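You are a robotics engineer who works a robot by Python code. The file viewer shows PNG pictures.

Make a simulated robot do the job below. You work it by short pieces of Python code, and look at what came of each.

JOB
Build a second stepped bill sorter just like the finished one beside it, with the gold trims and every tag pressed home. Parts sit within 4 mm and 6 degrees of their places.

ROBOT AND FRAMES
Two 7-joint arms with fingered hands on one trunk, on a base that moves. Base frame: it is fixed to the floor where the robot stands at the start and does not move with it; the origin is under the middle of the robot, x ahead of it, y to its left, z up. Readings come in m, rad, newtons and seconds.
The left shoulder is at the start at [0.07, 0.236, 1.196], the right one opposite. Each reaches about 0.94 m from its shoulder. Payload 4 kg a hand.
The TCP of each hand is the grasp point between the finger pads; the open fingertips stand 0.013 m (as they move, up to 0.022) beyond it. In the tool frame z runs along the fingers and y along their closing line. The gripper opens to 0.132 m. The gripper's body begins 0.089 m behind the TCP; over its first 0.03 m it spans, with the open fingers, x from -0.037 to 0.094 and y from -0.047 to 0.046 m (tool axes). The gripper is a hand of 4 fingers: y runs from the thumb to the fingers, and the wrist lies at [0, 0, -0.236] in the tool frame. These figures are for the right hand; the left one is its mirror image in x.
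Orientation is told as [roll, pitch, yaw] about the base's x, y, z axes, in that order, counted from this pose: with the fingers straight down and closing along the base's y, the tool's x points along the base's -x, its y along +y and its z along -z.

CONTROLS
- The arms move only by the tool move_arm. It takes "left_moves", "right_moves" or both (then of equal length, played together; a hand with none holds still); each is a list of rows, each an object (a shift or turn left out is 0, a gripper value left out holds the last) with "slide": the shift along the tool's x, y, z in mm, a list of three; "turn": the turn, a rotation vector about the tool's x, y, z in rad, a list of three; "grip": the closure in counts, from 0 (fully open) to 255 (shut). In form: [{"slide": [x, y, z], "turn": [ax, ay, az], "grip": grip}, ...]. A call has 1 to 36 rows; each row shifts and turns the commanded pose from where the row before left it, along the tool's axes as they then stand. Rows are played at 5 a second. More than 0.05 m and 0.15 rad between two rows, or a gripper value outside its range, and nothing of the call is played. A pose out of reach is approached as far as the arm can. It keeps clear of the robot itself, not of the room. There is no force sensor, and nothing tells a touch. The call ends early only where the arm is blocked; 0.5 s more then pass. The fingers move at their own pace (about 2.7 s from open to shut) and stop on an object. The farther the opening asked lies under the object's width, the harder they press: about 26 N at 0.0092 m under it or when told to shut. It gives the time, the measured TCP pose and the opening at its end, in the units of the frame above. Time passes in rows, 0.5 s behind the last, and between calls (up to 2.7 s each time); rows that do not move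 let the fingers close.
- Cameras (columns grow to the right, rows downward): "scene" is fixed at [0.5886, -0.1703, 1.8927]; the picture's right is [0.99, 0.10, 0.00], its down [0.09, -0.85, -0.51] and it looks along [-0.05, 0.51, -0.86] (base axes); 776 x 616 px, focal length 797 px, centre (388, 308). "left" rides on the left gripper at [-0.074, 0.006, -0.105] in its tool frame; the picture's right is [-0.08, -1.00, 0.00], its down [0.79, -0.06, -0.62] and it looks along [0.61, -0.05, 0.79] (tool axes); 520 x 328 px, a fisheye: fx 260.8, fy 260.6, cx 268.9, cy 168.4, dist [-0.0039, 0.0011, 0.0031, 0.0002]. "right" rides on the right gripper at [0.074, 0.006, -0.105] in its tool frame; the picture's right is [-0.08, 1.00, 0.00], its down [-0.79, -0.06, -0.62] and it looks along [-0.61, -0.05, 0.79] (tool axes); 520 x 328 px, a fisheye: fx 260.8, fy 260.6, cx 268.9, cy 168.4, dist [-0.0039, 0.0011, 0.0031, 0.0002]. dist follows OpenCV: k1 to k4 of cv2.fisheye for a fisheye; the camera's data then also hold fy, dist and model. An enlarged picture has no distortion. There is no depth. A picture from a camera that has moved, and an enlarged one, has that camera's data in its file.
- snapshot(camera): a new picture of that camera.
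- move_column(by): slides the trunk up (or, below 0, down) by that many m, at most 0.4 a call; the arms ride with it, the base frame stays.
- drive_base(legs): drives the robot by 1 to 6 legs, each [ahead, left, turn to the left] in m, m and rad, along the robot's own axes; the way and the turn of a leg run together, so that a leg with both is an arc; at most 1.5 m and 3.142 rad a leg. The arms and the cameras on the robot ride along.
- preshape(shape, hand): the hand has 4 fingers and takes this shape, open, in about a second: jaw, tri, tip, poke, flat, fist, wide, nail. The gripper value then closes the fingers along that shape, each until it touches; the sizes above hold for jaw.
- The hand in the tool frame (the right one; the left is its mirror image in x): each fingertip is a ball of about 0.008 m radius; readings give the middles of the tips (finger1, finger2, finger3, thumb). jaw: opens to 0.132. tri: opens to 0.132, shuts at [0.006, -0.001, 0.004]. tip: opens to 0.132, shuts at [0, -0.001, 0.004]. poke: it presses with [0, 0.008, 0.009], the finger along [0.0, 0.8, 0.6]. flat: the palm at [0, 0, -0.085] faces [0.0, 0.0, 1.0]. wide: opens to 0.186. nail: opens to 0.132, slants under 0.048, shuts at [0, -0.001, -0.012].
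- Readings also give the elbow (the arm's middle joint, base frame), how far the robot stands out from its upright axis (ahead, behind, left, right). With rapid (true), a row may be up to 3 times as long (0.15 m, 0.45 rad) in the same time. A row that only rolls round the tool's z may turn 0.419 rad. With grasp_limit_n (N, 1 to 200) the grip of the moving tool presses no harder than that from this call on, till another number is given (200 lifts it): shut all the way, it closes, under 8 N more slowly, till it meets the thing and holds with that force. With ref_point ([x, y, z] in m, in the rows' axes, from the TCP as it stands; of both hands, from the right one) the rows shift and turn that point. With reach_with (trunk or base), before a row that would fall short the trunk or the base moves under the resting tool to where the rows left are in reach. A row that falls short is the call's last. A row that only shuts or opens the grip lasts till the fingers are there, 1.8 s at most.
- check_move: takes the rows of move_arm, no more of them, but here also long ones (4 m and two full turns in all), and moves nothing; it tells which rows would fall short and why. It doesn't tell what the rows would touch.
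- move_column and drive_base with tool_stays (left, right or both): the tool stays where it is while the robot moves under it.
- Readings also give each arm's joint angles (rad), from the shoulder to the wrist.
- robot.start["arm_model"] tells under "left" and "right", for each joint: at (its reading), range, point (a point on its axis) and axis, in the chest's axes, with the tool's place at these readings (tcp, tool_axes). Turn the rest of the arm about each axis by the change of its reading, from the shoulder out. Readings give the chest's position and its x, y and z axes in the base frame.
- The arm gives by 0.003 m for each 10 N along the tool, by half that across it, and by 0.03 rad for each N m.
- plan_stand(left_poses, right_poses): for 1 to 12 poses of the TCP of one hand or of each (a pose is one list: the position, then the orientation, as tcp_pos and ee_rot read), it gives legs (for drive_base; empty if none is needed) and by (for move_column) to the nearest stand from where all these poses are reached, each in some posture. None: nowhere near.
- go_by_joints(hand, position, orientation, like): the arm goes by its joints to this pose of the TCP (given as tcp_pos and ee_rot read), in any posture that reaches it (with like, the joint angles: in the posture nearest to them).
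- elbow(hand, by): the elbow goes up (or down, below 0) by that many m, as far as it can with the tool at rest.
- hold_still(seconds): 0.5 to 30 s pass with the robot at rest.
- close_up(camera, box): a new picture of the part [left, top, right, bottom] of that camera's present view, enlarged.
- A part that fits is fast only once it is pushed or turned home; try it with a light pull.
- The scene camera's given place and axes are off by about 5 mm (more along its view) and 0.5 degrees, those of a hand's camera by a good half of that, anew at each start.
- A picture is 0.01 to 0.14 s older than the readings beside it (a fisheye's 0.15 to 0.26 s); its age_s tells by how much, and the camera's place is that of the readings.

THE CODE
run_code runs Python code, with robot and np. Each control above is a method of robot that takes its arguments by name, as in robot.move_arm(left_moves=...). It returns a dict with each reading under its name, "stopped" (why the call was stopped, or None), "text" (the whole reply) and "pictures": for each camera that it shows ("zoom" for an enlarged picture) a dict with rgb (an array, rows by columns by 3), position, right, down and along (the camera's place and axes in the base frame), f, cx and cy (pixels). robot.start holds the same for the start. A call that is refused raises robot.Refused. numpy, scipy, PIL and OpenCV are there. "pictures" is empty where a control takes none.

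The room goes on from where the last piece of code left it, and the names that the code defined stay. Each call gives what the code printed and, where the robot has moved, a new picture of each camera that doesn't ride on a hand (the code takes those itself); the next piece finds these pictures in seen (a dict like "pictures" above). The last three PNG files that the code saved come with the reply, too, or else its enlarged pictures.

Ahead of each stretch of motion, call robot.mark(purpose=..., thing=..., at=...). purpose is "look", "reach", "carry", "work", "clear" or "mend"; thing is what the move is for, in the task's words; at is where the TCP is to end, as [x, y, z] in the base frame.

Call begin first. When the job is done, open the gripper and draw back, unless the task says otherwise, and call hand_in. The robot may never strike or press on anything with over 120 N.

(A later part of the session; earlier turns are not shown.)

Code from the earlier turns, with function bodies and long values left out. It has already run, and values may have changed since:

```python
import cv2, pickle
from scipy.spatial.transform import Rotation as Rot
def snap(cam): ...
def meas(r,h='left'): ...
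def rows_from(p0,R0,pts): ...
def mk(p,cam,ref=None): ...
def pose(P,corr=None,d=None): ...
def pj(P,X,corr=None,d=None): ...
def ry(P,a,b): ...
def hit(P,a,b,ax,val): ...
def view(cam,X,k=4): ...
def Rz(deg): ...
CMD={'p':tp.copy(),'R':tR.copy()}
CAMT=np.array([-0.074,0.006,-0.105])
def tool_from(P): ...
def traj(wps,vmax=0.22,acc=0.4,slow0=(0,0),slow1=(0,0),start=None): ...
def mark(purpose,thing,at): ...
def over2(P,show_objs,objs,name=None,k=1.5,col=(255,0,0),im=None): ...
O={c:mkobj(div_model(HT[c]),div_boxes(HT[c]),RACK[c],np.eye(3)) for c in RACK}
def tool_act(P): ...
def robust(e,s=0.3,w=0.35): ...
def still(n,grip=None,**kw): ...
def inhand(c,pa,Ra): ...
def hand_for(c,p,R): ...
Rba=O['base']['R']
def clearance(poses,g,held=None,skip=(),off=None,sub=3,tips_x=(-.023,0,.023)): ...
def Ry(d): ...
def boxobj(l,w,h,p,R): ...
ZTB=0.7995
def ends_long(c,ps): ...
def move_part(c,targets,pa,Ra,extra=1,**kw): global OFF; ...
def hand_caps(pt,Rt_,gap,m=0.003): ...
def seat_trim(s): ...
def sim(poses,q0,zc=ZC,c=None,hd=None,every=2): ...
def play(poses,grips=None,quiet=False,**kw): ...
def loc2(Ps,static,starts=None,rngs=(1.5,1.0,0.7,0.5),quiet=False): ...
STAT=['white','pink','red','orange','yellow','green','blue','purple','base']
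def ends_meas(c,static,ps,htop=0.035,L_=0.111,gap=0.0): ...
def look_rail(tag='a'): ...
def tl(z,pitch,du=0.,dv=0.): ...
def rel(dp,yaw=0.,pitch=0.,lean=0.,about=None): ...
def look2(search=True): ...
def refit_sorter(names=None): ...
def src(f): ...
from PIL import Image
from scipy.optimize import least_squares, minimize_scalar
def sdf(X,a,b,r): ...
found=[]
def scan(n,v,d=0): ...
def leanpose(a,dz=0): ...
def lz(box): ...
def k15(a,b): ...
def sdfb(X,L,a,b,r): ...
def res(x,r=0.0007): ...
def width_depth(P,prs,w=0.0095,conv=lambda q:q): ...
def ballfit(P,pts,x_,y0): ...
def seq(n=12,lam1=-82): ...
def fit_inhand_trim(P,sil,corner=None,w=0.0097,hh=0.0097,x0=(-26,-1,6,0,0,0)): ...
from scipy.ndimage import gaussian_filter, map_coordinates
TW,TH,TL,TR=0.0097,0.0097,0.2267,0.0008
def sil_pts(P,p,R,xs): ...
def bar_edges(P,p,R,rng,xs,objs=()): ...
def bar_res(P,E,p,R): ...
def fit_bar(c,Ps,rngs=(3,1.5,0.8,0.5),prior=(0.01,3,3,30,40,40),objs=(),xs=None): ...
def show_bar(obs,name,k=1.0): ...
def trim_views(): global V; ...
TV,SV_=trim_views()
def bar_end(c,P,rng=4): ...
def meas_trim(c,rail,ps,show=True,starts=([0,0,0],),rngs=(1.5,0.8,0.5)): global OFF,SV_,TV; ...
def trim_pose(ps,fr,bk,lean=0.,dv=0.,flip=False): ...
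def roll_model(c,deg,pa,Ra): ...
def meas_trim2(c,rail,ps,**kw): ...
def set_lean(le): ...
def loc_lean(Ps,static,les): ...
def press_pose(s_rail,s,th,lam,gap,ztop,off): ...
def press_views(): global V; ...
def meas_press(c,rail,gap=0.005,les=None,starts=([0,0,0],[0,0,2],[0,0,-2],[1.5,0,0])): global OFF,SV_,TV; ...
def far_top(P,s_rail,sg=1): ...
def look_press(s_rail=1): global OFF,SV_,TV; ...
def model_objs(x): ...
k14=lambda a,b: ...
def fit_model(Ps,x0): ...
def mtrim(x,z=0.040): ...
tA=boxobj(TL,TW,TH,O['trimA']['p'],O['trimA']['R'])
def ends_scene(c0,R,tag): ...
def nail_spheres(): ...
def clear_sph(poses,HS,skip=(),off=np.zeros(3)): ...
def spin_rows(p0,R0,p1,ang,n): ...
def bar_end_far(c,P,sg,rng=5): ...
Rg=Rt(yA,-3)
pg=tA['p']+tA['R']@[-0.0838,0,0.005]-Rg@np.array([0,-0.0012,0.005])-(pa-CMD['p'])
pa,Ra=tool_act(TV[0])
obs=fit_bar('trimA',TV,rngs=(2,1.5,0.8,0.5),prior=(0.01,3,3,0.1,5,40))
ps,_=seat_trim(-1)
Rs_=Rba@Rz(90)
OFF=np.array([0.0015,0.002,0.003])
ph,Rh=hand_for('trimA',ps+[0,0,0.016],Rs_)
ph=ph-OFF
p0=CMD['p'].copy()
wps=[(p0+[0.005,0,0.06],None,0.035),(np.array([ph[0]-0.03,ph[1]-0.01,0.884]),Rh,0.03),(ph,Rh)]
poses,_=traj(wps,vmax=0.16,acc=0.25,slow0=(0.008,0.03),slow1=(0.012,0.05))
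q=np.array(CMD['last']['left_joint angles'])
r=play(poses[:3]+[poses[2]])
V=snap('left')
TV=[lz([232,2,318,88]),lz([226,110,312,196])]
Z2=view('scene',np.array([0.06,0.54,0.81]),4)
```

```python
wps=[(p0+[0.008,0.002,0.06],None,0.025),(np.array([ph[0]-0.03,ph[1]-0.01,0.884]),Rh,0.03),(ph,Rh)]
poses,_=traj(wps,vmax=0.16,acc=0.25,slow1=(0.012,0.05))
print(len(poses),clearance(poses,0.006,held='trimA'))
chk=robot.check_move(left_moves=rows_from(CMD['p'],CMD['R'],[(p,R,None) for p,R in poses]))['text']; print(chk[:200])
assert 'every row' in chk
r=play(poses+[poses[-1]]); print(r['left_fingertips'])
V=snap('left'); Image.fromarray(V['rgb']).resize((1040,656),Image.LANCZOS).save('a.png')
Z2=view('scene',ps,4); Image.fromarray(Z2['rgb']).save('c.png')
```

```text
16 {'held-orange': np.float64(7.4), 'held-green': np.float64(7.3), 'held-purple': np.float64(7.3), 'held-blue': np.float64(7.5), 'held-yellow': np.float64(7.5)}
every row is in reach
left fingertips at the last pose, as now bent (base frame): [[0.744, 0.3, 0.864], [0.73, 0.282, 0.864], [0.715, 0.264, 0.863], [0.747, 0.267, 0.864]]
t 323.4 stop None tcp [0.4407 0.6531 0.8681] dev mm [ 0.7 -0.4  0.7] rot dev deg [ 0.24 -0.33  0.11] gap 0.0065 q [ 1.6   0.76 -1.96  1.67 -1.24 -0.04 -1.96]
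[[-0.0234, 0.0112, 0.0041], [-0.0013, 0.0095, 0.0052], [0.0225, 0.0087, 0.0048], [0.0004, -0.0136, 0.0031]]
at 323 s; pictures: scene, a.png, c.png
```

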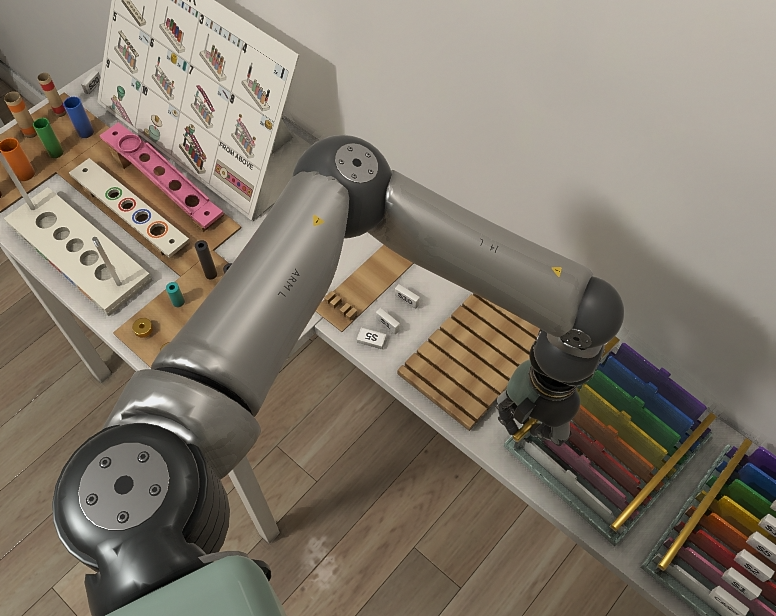

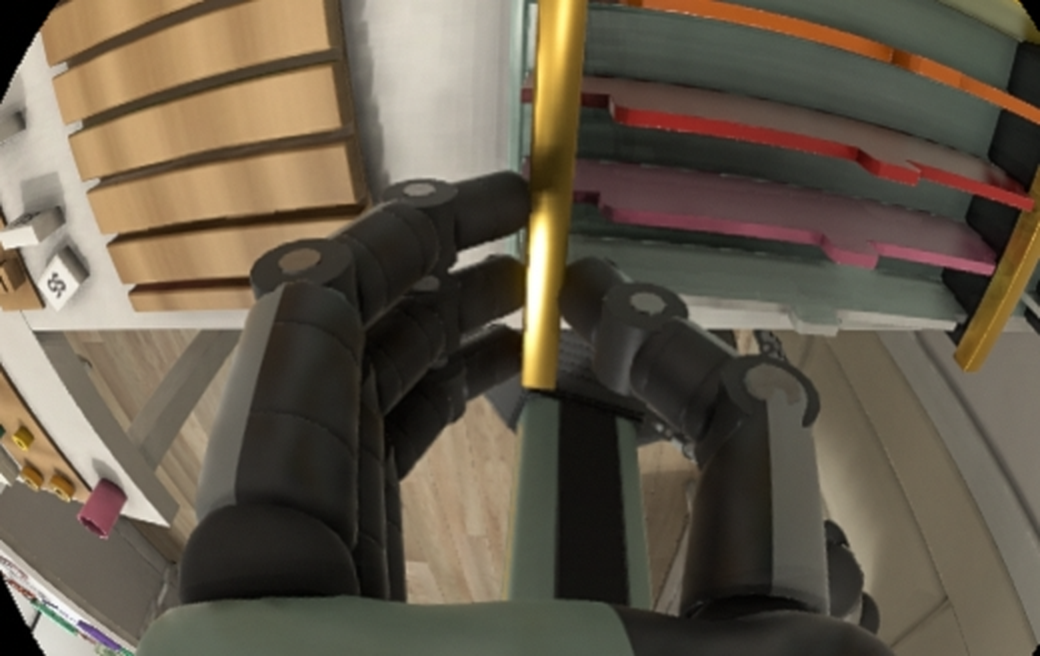

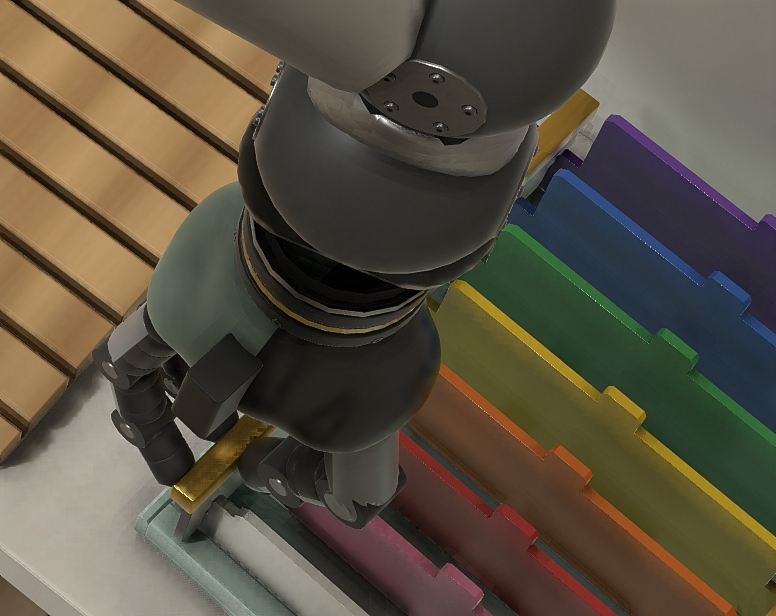

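```python
def scene_end(P,c,sg,rng=6):
    """along-axis shift (mm) that the scene picture asks for at this end; and the shift per mm of height"""
    o=O[c]; R=o['R']; e=[]
    if 'sm' not in P: P['sm']=gaussian_filter(np.sqrt(P['rgb'].astype(np.float32)/255+0.02)*255,(0.9,0.9,0))
    zs=TH if sg>0 else 0.0002; ds=np.arange(-rng,rng,0.02)*1e-3
    for y in (-0.002,0,0.002):
        X=np.c_[sg*(0.11375+ds)+0.00096,np.full(len(ds),y),np.full(len(ds),zs)]@R.T+o['p']; q=pj(P,X)
        pr=np.stack([map_coordinates(P['sm'][...,k],[q[:,1],q[:,0]],order=1,mode='nearest') for k in range(3)],-1)
        ch=(pr[:,0]-pr[:,2])/(pr.sum(1)/3+20); g=-(ch[10:]-ch[:-10]); e.append(sg*ds[g.argmax()+5]*1e3)
    d=R.T@(X[len(ds)//2]-pose(P)[0]); return np.median(e),-d[0]/d[2]
def measL(c='trimA',starts=([0,0,0],[1,0,0],[-1,0,0],[0,1.5,0],[0,0,1.5]),rngs=(2,1.2,0.8,0.5)):
    global OFF,TV,SV_,V,SE
    V=snap('left'); o=O[c]
    TV=[lz([232,2,318,88]),lz([226,110,312,196])]; SV_=[lz([270,2,500,190]),lz([245,2,375,132]),lz([400,40,518,200])]
    for P in TV+SV_: P['caps']=hand_caps(*tool_from(P),0.006,0.002)
    o['p']=CMD['p']+OFF+CMD['R']@o['hp']; o['R']=CMD['R']@o['hR']
    pa,Ra=loc2(SV_+TV,STAT,starts=starts); OFF=pa-CMD['p']; o['p']=pa+Ra@o['hp']; o['R']=Ra@o['hR']
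    for P in TV: P['caps']=[]
    obs=fit_bar(c,TV,rngs=rngs,prior=(0.01,3,3,5,20,40)); bar_end_far(c,TV[1],-1); inhand(c,pa,Ra); ends_long(c,ps)
    SE=[view('scene',o['p']+o['R']@[sg*0.10,0,0],10) for sg in (-1,1)]
    for P,sg in zip(SE,(-1,1)):
        e,k=scene_end(P,c,sg); xs=sg*np.arange(0.092,0.111,0.001); E=bar_edges(P,o['p']+o['R']@[0,0,TH/2],o['R'],1.5,xs); lat=[]
        for sd in (0,1):
            e_=[x for x in E if x[0]==sd]; lat.append(round(float(np.median(bar_res(P,e_,o['p']+o['R']@[0,0,TH/2],o['R']))),2) if e_ else None)
        print('  scene end',sg,'shift %.2f = dz %.2f'%(e,e/k),'outline excess',lat)
    so=[O[k] for k in STAT+['railL',c]]
    Image.fromarray(np.hstack([over2(P,[o,O['railL']],[o],k=0.8) for P in SE])).save('a.png')
    Image.fromarray(np.hstack([over2(SV_[1],so,O.values(),k=1.2),over2(TV[1],so,O.values(),k=1.2)])).save('b.png')
    return pa,Ra
O['trimB']['p']=seat_trim(1)[0]+Rba@[0.0005,0.0005,0]; O['trimB']['R']=Rba@Rz(90)
pa,Ra=measL()
```

```text
loc [(308, [1.2, 3.7, 2.8]), (301, [1.6, 3.6, 2.8]), (299, [1.7, 3.6, 2.8]), (293, [3.2, 3.5, 2.8]), (74, [1.5, 2.9, 5.2])] n 471 med 0.10 deg [ 0.28 -0.31  0.18]
bar [-0.   -0.18 -0.35  0.    0.43 -3.09] [(38, 0.02), (38, 0.05)]
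end shift [0.88 0.85 1.39 1.27 0.97]
pinch in part [-84.2   1.5   7.7] rel rot [  -0.75   -2.12 -178.29]
  front [-0.19  0.73 15.4 ] back [-0.2   0.73 16.33] lean(top to +u) -0.29
  scene end -1 shift -0.14 = dz -0.36 outline excess [0.59, -0.8]
  scene end 1 shift -2.38 = dz -3.86 outline excess [0.8, 1.29]
at 323 s; pictures: a.png, b.png
```

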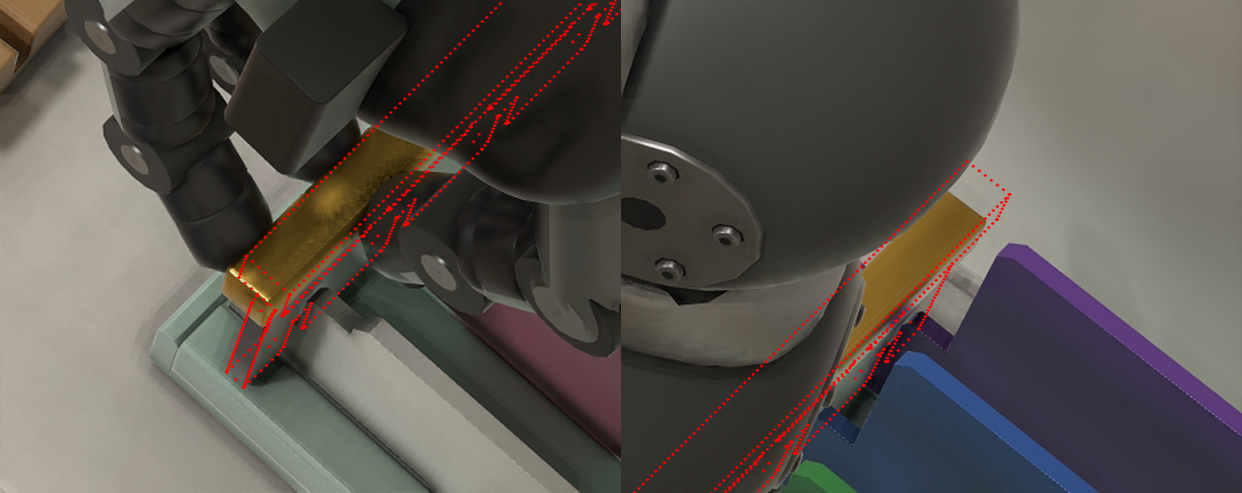

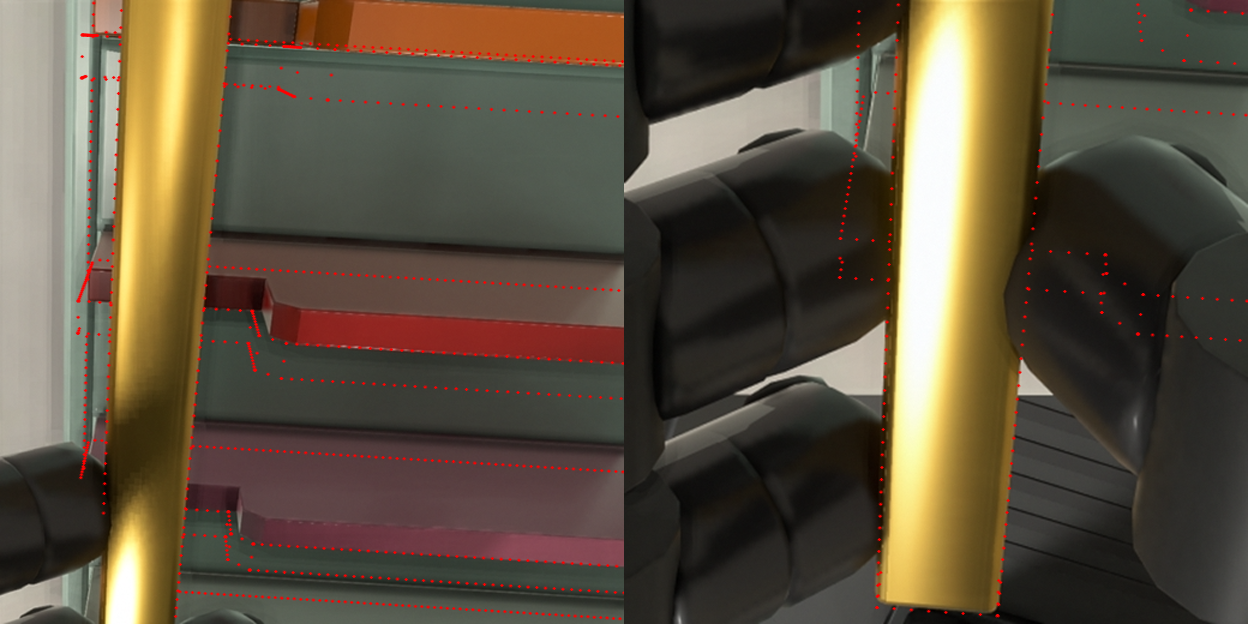

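```python
pa,Ra=measL(starts=([0,-4,0],[1.5,-4,0],[-1.5,-4,0],[0,-3,0],[0,-5,0],[0,-4,1.5],[0,-4,-1.5]))
```

```text
loc [(652, [-0.3, -0.2, 2.8]), (585, [0.9, -0.3, 2.9]), (585, [0.9, -0.3, 2.9]), (582, [0.9, -0.3, 2.9]), (548, [3.0, -0.5, 2.9]), (436, [0.2, -0.3, 2.7]), (120, [2.0, 0.4, 1.6])] n 996 med 0.10 deg [ 0.2  -0.24  0.13]
bar [ 0.    0.01 -0.01 -0.    0.35 -0.35] [(37, 0.02), (43, 0.04)]
end shift [-0.08 -0.11  0.4   0.31  0.01]
pinch in part [-84.2   1.5   7.7] rel rot [  -0.58   -2.28 -178.31]
  front [-1.48 -3.24 15.46] back [-1.25 -3.25 16.02] lean(top to +u) -0.21
  scene end -1 shift 3.82 = dz 9.80 outline excess [-0.74, 0.49]
  scene end 1 shift -4.78 = dz -7.77 outline excess [-0.23, 1.58]
at 323 s; pictures: a.png, b.png
```

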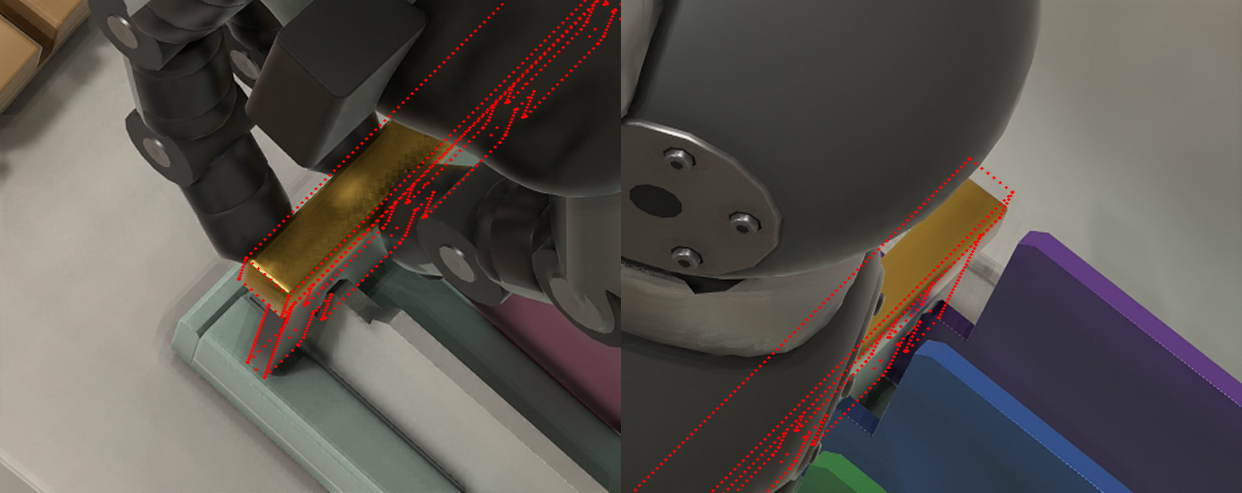

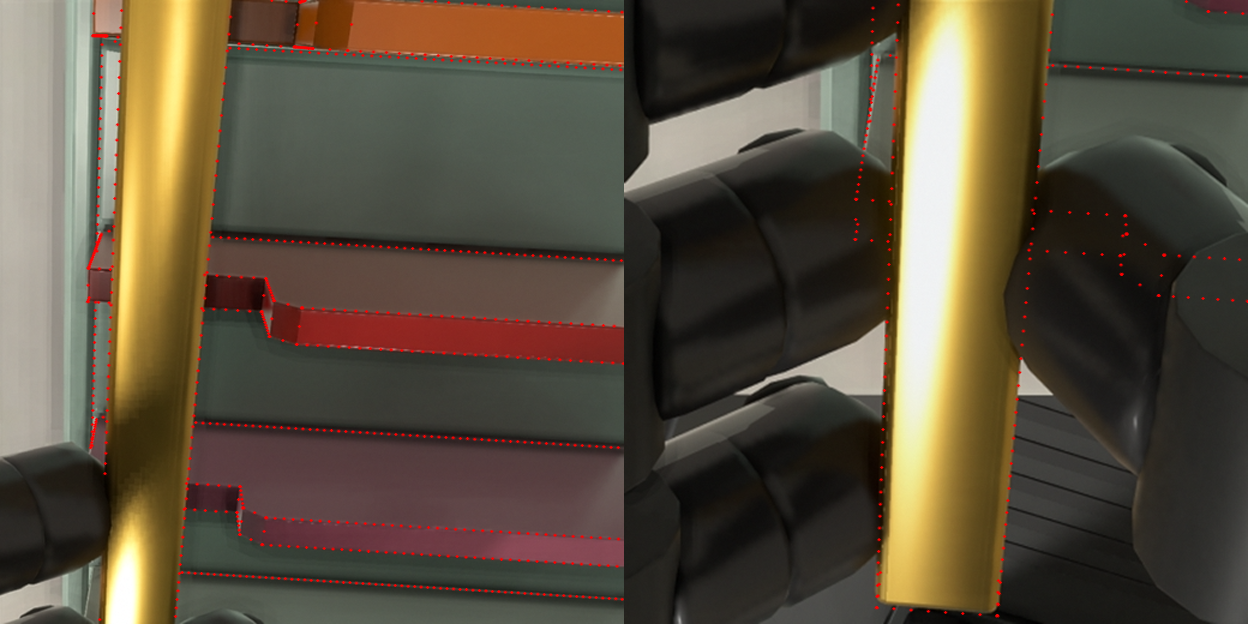

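```python
def tilt_about_front(c,dz):
    o=O[c]; piv=o['p']+o['R']@[-0.084,0,0]; o['R']=o['R']@Ry(-np.degrees(dz/197.5)); o['p']=piv-o['R']@[-0.084,0,0]
def measL(c='trimA',starts=([0,0,0],[1,0,0],[-1,0,0],[0,1.5,0],[0,-1.5,0],[0,0,1.5],[0,0,-1.5]),rngs=(2,1.2,0.8,0.5),rng_end=5):
    global OFF,TV,SV_,V,SE
    V=snap('left'); o=O[c]
    TV=[lz([232,2,318,88]),lz([226,110,312,196])]; SV_=[lz([270,2,500,190]),lz([245,2,375,132]),lz([400,40,518,200])]
    for P in TV+SV_: P['caps']=hand_caps(*tool_from(P),0.006,0.002)
    o['p']=CMD['p']+OFF+CMD['R']@o['hp']; o['R']=CMD['R']@o['hR']
    pa,Ra=loc2(SV_+TV,STAT,starts=starts); OFF=pa-CMD['p']; o['p']=pa+Ra@o['hp']; o['R']=Ra@o['hR']
    for P in TV: P['caps']=[]
    SE=[view('scene',o['p']+o['R']@[sg*0.10,0,0],10) for sg in (-1,1)]
    for it in range(2):
        obs=fit_bar(c,TV,rngs=rngs,prior=(0.01,3,3,5,2,40)); bar_end_far(c,TV[1],-1,rng=2.5)
        e,k=scene_end(SE[1],c,1,rng=rng_end if it==0 else 1.5); print('  far end shift %.2f = dz %.2f'%(e,e/k)); tilt_about_front(c,e/k)
    inhand(c,pa,Ra); ends_long(c,ps)
    for P,sg in zip(SE,(-1,1)):
        xs=sg*np.arange(0.097,0.111,0.001); E=bar_edges(P,o['p']+o['R']@[0,0,TH/2],o['R'],1.2,xs); lat=[]
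        for sd in (0,1):
            e_=[x for x in E if x[0]==sd]; lat.append(round(float(np.median(bar_res(P,e_,o['p']+o['R']@[0,0,TH/2],o['R']))),2) if e_ else None)
        print('  scene end',sg,'outline excess',lat)
    so=[O[k] for k in STAT+['railL',c]]
    Image.fromarray(np.hstack([over2(P,[o],[o],k=0.8) for P in SE])).save('a.png')
    Image.fromarray(np.hstack([over2(SV_[1],so,O.values(),k=1.2),over2(TV[1],so,O.values(),k=1.2)])).save('b.png')
    return pa,Ra
pa,Ra=measL(starts=([0,0,0],[-1,0,0]),rng_end=7)
import copy; bk=copy.deepcopy({k:v for k,v in O['trimA'].items() if k in('p','R')}); fit_bar('trimA',TV,rngs=(0.8,0.5),prior=(0.01,30,30,5,500,400)); ends_long('trimA',ps); O['trimA'].update(bk)
rl=O['railL']; SR=[view('scene',rl['p']+Rba@[0,s_,0.02],8) for s_ in (-0.1,0.1)]; print(Rba.T@(rl['p']-ps)*1e3,Rot.from_matrix(Rba.T@rl['R']).as_euler('xyz',degrees=True))
over2(SR[0],[rl],[rl,O['trimA'],O['white']],'c.png',k=1.5)
```

```text
loc [(653, [-0.3, -0.2, 2.8]), (649, [-0.3, -0.2, 2.9])] n 990 med 0.10 deg [ 0.2  -0.24  0.13]
bar [ 0.   -0.01 -0.05  0.    0.    0.17] [(37, 0.02), (43, 0.05)]
end shift [-0.07 -0.1   0.44  0.35  0.05]
  far end shift -4.68 = dz -7.61
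bar [ 0.    0.    0.83  0.   -0.04  0.03] [(38, 0.07), (41, 0.04)]
end shift [-1.48 -1.54 -1.03 -1.12 -1.39]
  far end shift -1.40 = dz -2.10
pinch in part [-85.9   1.5   6.9] rel rot [   2.22   -2.57 -178.43]
  front [-1.48 -1.86 16.87] back [-1.25 -2.07  7.8 ] lean(top to +u) -0.20
  scene end -1 outline excess [-1.02, 0.76]
  scene end 1 outline excess [1.22, 0.7]
bar [  0.    -0.01  -1.07  -0.   -53.74   0.21] [(36, 0.01), (41, 0.04)]
  front [-1.46 -1.66 15.05] back [-1.31 -1.67 16.51] lean(top to +u) -0.21
[ -0.2212   0.6168 -29.0114] [  0.0989  -0.0033 -89.9744]
at 323 s; pictures: a.png, b.png, c.png
```

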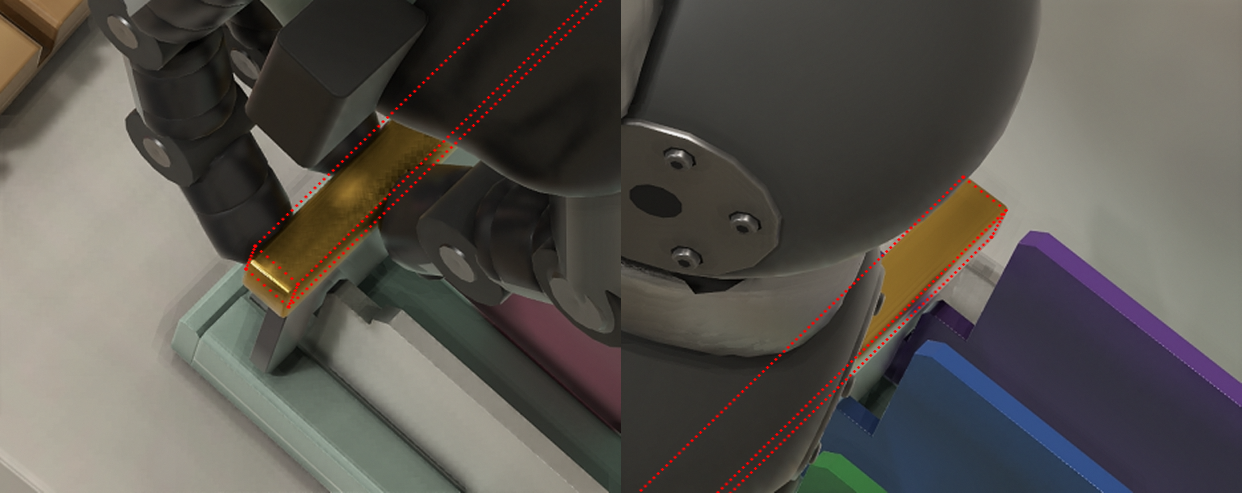

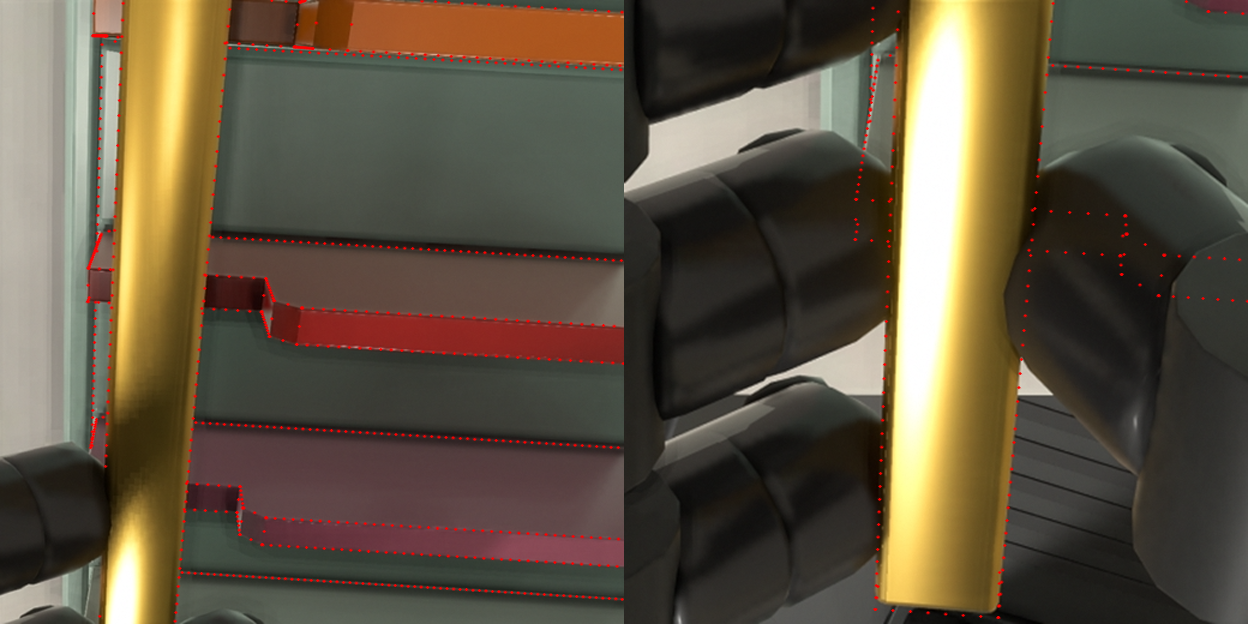

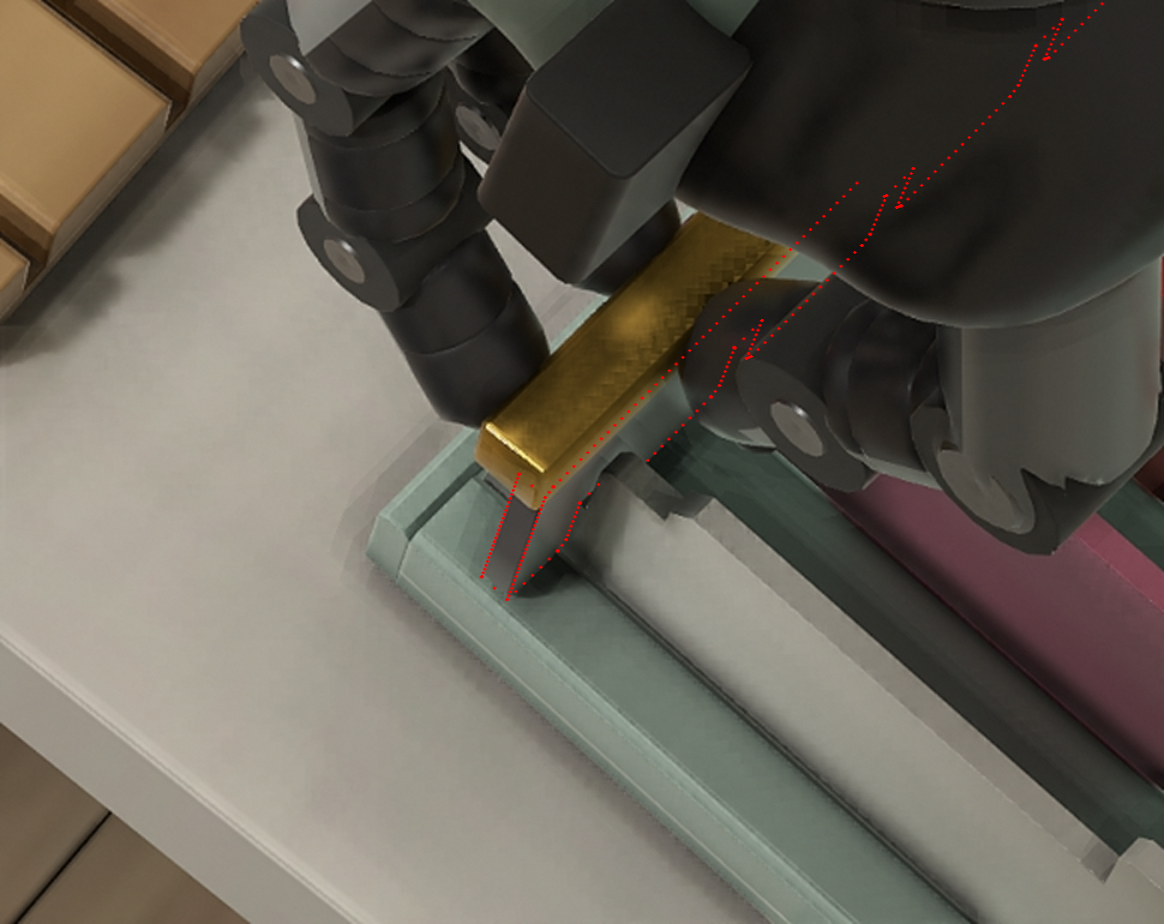

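```python
tiles=[]
for n,v,C in found:
    P=v if 'C' in v else mk(v,'scene' if C[2]>1.5 else 'left')
    if P['cam']=='right': continue
    E_=np.array([[-0.0025,0.7252-0.11335,ZTB+0.005],[-0.0025,0.7252+0.11335,ZTB+TH]])
    if ((E_-pose(P)[0])@pose(P)[1][:,2]<0.05).any(): continue
    q=pj(P,E_); Hh,Ww=P['rgb'].shape[:2]
    if (q>5).all() and (q[:,0]<Ww-5).all() and (q[:,1]<Hh-5).all() and P['f']/np.linalg.norm(E_[0]-pose(P)[0])>1500:
        o_=boxobj(TL,TW,TH,[-0.0025,0.7252,ZTB],Rz(90.1)); im=over2(P,[o_],[o_],k=1); row=[]
        for qq in q:
            w=0.016*P['f']/np.linalg.norm(E_[0]-pose(P)[0]); row.append(np.asarray(Image.fromarray(im).transform((250,250),Image.EXTENT,(qq[0]-w,qq[1]-w,qq[0]+w,qq[1]+w),Image.BICUBIC)))
        tiles.append(np.vstack(row)); print(n,round(P['f']))
if tiles: Image.fromarray(np.hstack(tiles[:5])).save('a.png')
Image.fromarray(cv2.resize(SE[1]['rgb'],None,fx=1.5,fy=1.5,interpolation=cv2.INTER_CUBIC)).save('b.png')
obs=[(P,bar_edges(P,O['trimA']['p']+O['trimA']['R']@[0,0,TH/2],O['trimA']['R'],0.8,np.arange(-0.11,0.11,0.002))) for P in TV]; show_bar(obs,'c.png',k=1.25)
```

```text
Sc 2455
at 323 s; pictures: a.png, b.png, c.png
```

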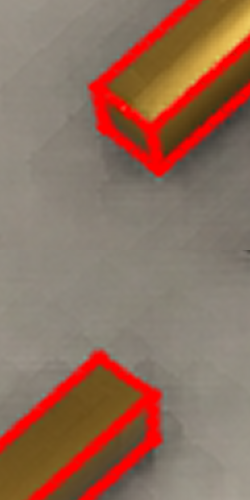

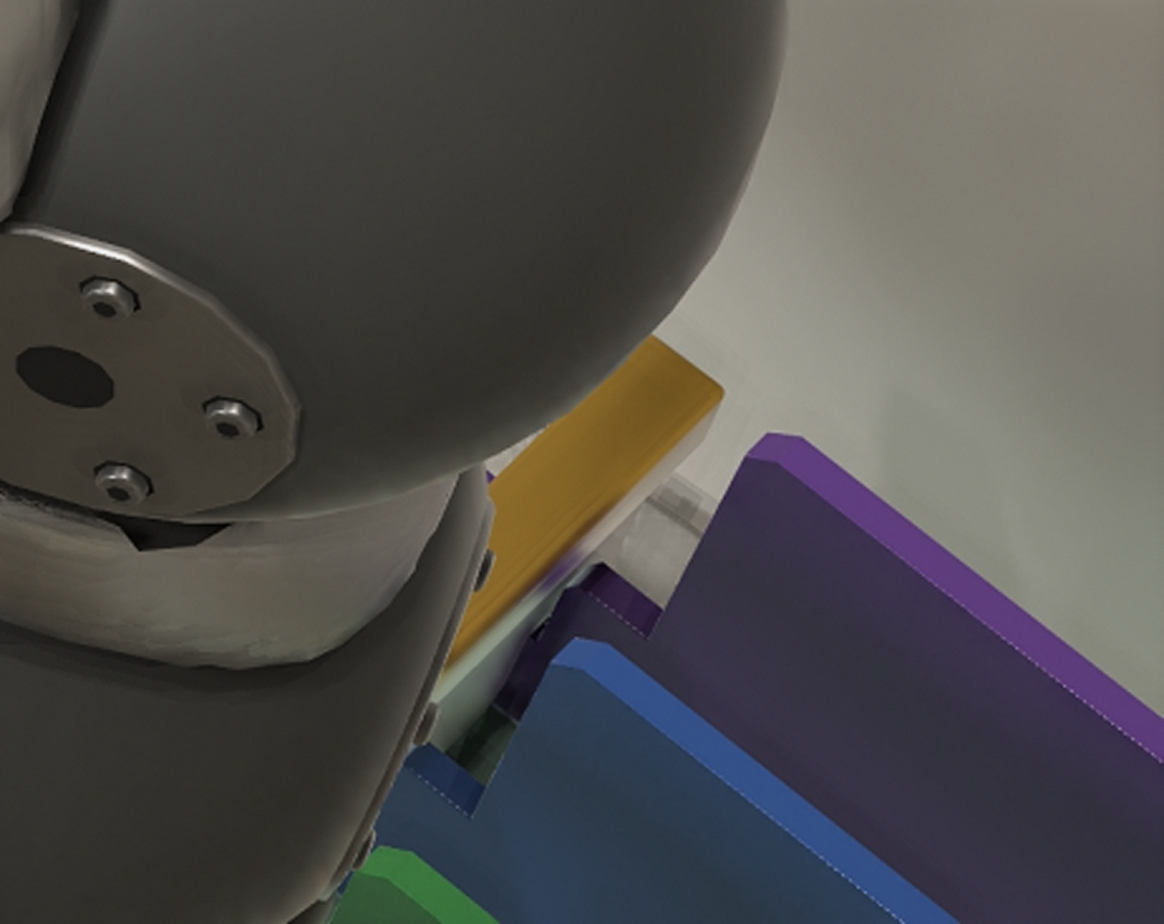

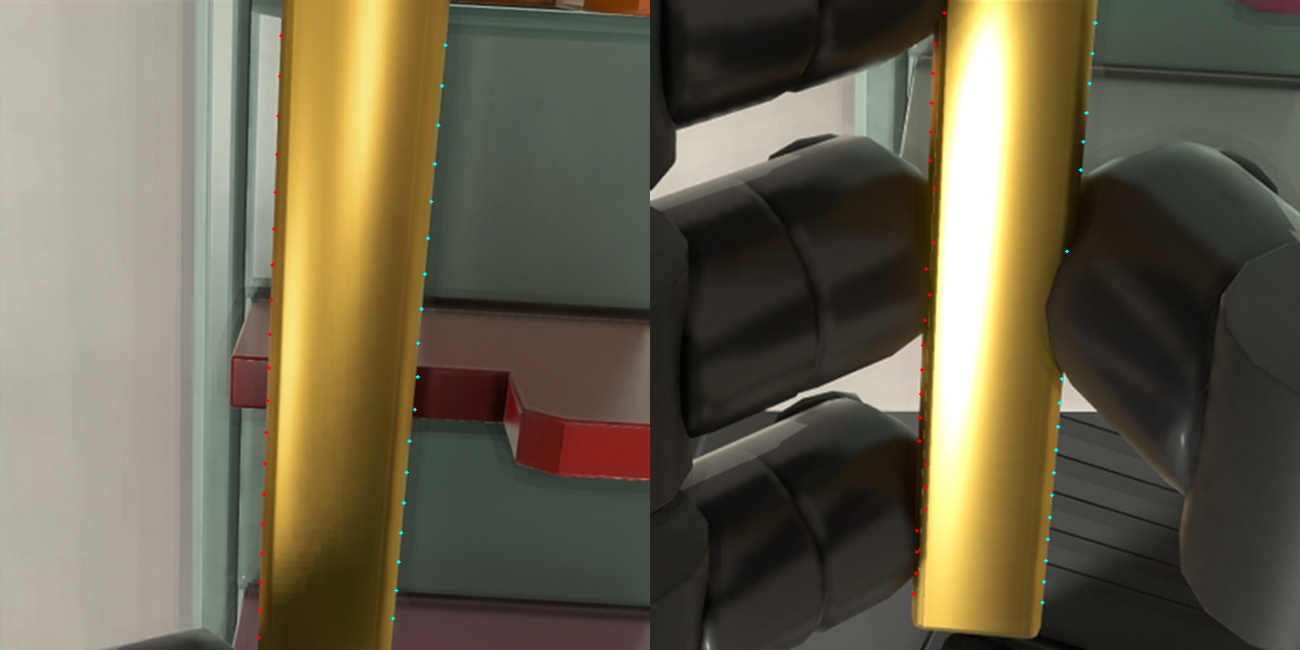

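```python
tB=O['trimB']; SB=[view('scene',tB['p']+tB['R']@[sg*0.108,0,0.005],16) for sg in (-1,1)]
SE=[view('scene',O['trimA']['p']+O['trimA']['R']@[sg*0.108,0,0.005],16) for sg in (-1,1)]
Image.fromarray(np.hstack([over2(P,[tB],[tB],k=0.8) for P in SB])).save('a.png')
Image.fromarray(SE[0]['rgb']).save('b.png'); Image.fromarray(SE[1]['rgb']).save('c.png')
```

```text
at 323 s; pictures: a.png, b.png, c.png
```

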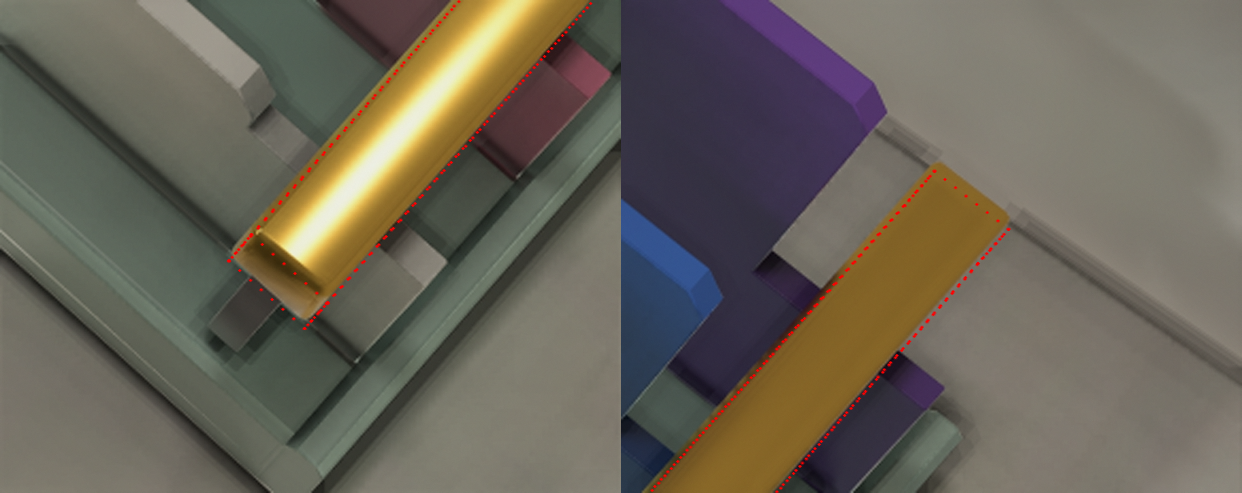

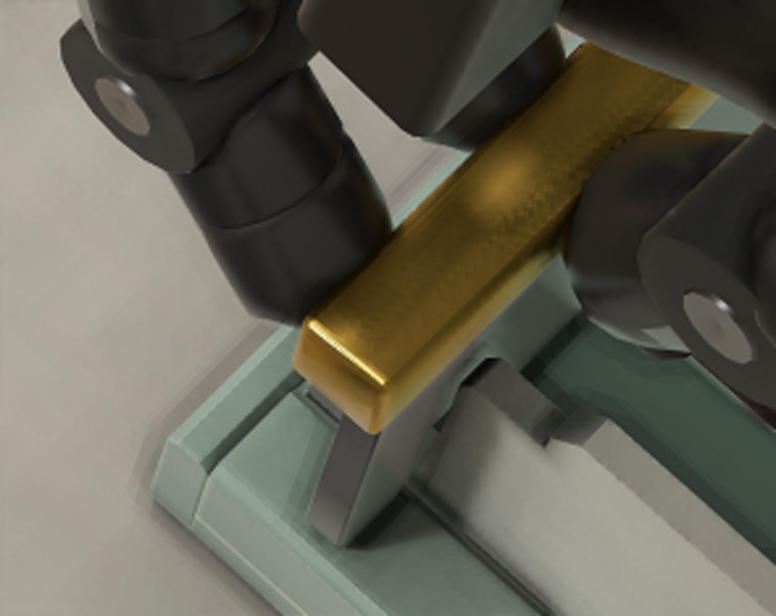

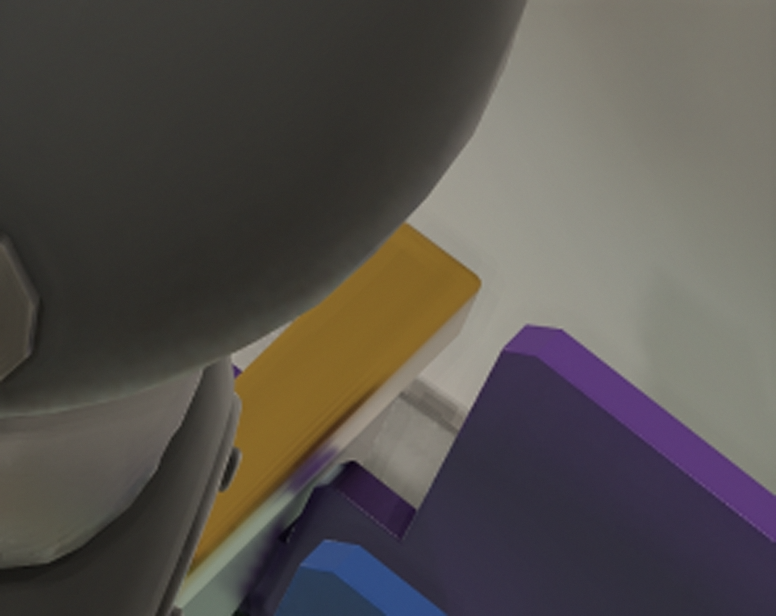

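```python
def joint_fit(c,sc,hand_end,bias=0.0008):
    o=O[c]; R0=o['R'].copy(); c0=o['p']+R0@[0,0,TH/2]
    xs=np.arange(-0.11,0.11,0.002); E0=bar_edges(TV[0],c0,R0,0.8,xs); E1=[e for e in bar_edges(TV[1],c0,R0,0.8,xs) if e[0]==0]
    rr=[(ry(P,*q_),w_) for P,pts,w_ in sc for q_ in pts]; rh=[ry(TV[1],*q_) for q_ in hand_end]
    def ps_(y): return c0+R0@y[:3]*1e-3,R0@Rot.from_rotvec(y[3:6]*1e-3).as_matrix()
    def sd(C,dd,p,R):
        t0=((p-C)@R[:,2])/(dd@R[:,2]); ts=t0+np.linspace(-0.012,0.012,801); return sdfb((C+ts[:,None]*dd-p)@R,TL,TW,TH,TR).min()*1e3
    def f(y):
        p,R=ps_(y)
        return np.r_[[sd(C,dd,p+Rba@[y[6]*1e-3,bias,0],R)*w_ for (C,dd),w_ in rr],[sd(C,dd,p,R)*2 for C,dd in rh],robust(bar_res(TV[0],E0,p,R))*1.0,robust(bar_res(TV[1],E1,p,R)),y[3]/60,y[6]/0.5]
    s_=least_squares(f,np.zeros(7),jac='3-point'); p,R=ps_(s_.x); o['p'],o['R']=p-R@[0,0,TH/2],R
    print(np.round(s_.x,2),np.round(s_.fun[:len(rr)+len(rh)],2),np.round(np.abs(s_.fun[len(rr)+len(rh):]).mean(),3))
joint_fit('trimA',[(SE[0],[(305,376),(335,401),(362,424),(299,345),(410,218),(455,173),(575,55),(420,388),(480,331),(540,273)],1),(SE[1],[(418,232),(470,270),(250,362),(285,328),(455,332)],1)],[(245,507),(280,510)])
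inhand('trimA',pa,Ra); ends_long('trimA',ps); o=O['trimA']
Image.fromarray(np.hstack([over2(P,[o],[o],k=0.8) for P in SE])).save('a.png')
```

```text
[ -2.41  -0.1    0.64 -15.19 -29.31  -0.59   0.28] [ 0.13  0.03 -0.03 -0.12 -0.13 -0.09 -0.08 -0.05  0.1   0.19 -0.07  0.08 -0.13 -0.16  0.21 -0.04  0.01] 0.115
pinch in part [-83.4   1.5   8.7] rel rot [   0.64   -1.53 -178.36]
  front [-1.34 -4.18 14.75] back [-1.06 -4.21 11.42] lean(top to +u) -1.08
at 323 s; pictures: a.png
```

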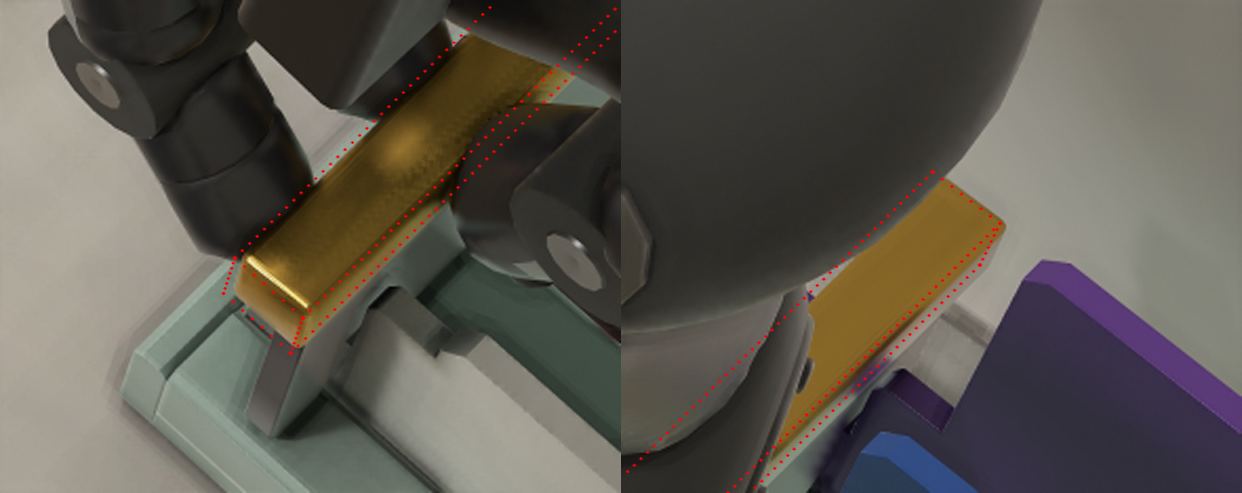

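```python
def measL2(c='trimA',starts=([0,0,0],[1,0,0],[-1,0,0],[0,1.5,0],[0,-1.5,0],[0,0,1.5],[0,0,-1.5])):
    global OFF,TV,SV_,V,SE
    V=snap('left'); o=O[c]
    TV=[lz([232,2,318,88]),lz([226,110,312,196])]; SV_=[lz([270,2,500,190]),lz([245,2,375,132]),lz([400,40,518,200])]
    for P in TV+SV_: P['caps']=hand_caps(*tool_from(P),0.006,0.002)
    o['p']=CMD['p']+OFF+CMD['R']@o['hp']; o['R']=CMD['R']@o['hR']
    pa,Ra=loc2(SV_+TV,STAT,starts=starts); OFF=pa-CMD['p']; o['p']=pa+Ra@o['hp']; o['R']=Ra@o['hR']
    R0=o['R'].copy(); c0=o['p']+R0@[0,0,TH/2]; piv=np.array([-0.084,0,0]); xs=np.arange(-0.11,0.11,0.002); y=np.zeros(4)
    for P in TV: P['caps']=[]
    def ps_(y):
        R=R0@Rot.from_rotvec([0,y[2]*1e-3,y[3]*1e-3]).as_matrix(); return c0+R0@piv+R0@[0,y[0]*1e-3,y[1]*1e-3]-R@piv,R
    for rng in (1.5,0.6):
        E0=bar_edges(TV[0],*ps_(y),rng,xs); E1=[e for e in bar_edges(TV[1],*ps_(y),rng,xs) if e[0]==0]
        y=least_squares(lambda y:np.r_[robust(bar_res(TV[0],E0,*ps_(y))),robust(bar_res(TV[1],E1,*ps_(y))),y/np.array([3,0.1,1,40])],y,jac='3-point').x
    p,R=ps_(y); o['p'],o['R']=p-R@[0,0,TH/2],R; print('in-hand change',np.round(y,2))
    SE=[view('scene',o['p']+o['R']@[sg*0.108,0,0.005],16) for sg in (-1,1)]
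    e,k=scene_end(SE[1],c,1,rng=3.5); print('  far end shift %.2f = dz %.2f'%(e,e/k))
    inhand(c,pa,Ra); ends_long(c,ps)
    oo=dict(o); oo['p']=o['p']+Rba@[0.0003,0.0008,0]
    Image.fromarray(np.hstack([over2(P,[oo],[oo],k=0.8) for P in SE])).save('a.png')
    so=[O[k] for k in STAT+['railL',c]]
    Image.fromarray(np.hstack([over2(SV_[1],so,O.values(),k=1.2),over2(TV[1],so,O.values(),k=1.2)])).save('b.png')
    return pa,Ra
print(scene_end(SE[1],'trimA',1,rng=3))
mark('carry','gold trim',hand_for('trimA',ps,Rs_)[0])
r=move_part('trimA',[trim_pose(ps,(-0.8,13),(-0.6,13),dv=-2),trim_pose(ps,(-0.2,10),(-0.2,12.5),dv=0),trim_pose(ps,(-0.2,7.8),(-0.2,11.5),dv=0.1)],pa,Ra,extra=1,g=0.006)
pa,Ra=measL2()
```

```text
(np.float64(-0.9599999999999982), np.float64(0.640507362313926))
clearance {'pink': np.float64(6.5), 'railL': np.float64(4.3)}
t 324.3 stop None tcp [0.4429 0.656  0.863 ] dev mm [ 1.3 -1.2  2. ] rot dev deg [-0.2  -0.06 -0.02] gap 0.0065 q [ 1.59  0.74 -1.97  1.67 -1.24 -0.08 -1.95]
loc [(716, [0.8, 0.2, 3.3]), (713, [0.8, 0.2, 3.3]), (711, [0.8, 0.2, 3.2]), (710, [0.8, 0.2, 3.2]), (710, [0.8, 0.2, 3.2]), (630, [0.3, 0.2, 3.2]), (79, [0.6, -1.9, 3.0])] n 1036 med 0.08 deg [-0.22 -0.15  0.03]
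in-hand change [ 0.02  0.   -0.01  0.49]
  far end shift -0.76 = dz -1.26
pinch in part [-83.4   1.5   8.7] rel rot [  -2.8    -3.53 -178.24]
  front [0.85 0.48 8.35] back [ 1.02  0.48 10.58] lean(top to +u) 0.07
at 324 s; pictures: scene, a.png, b.png
```

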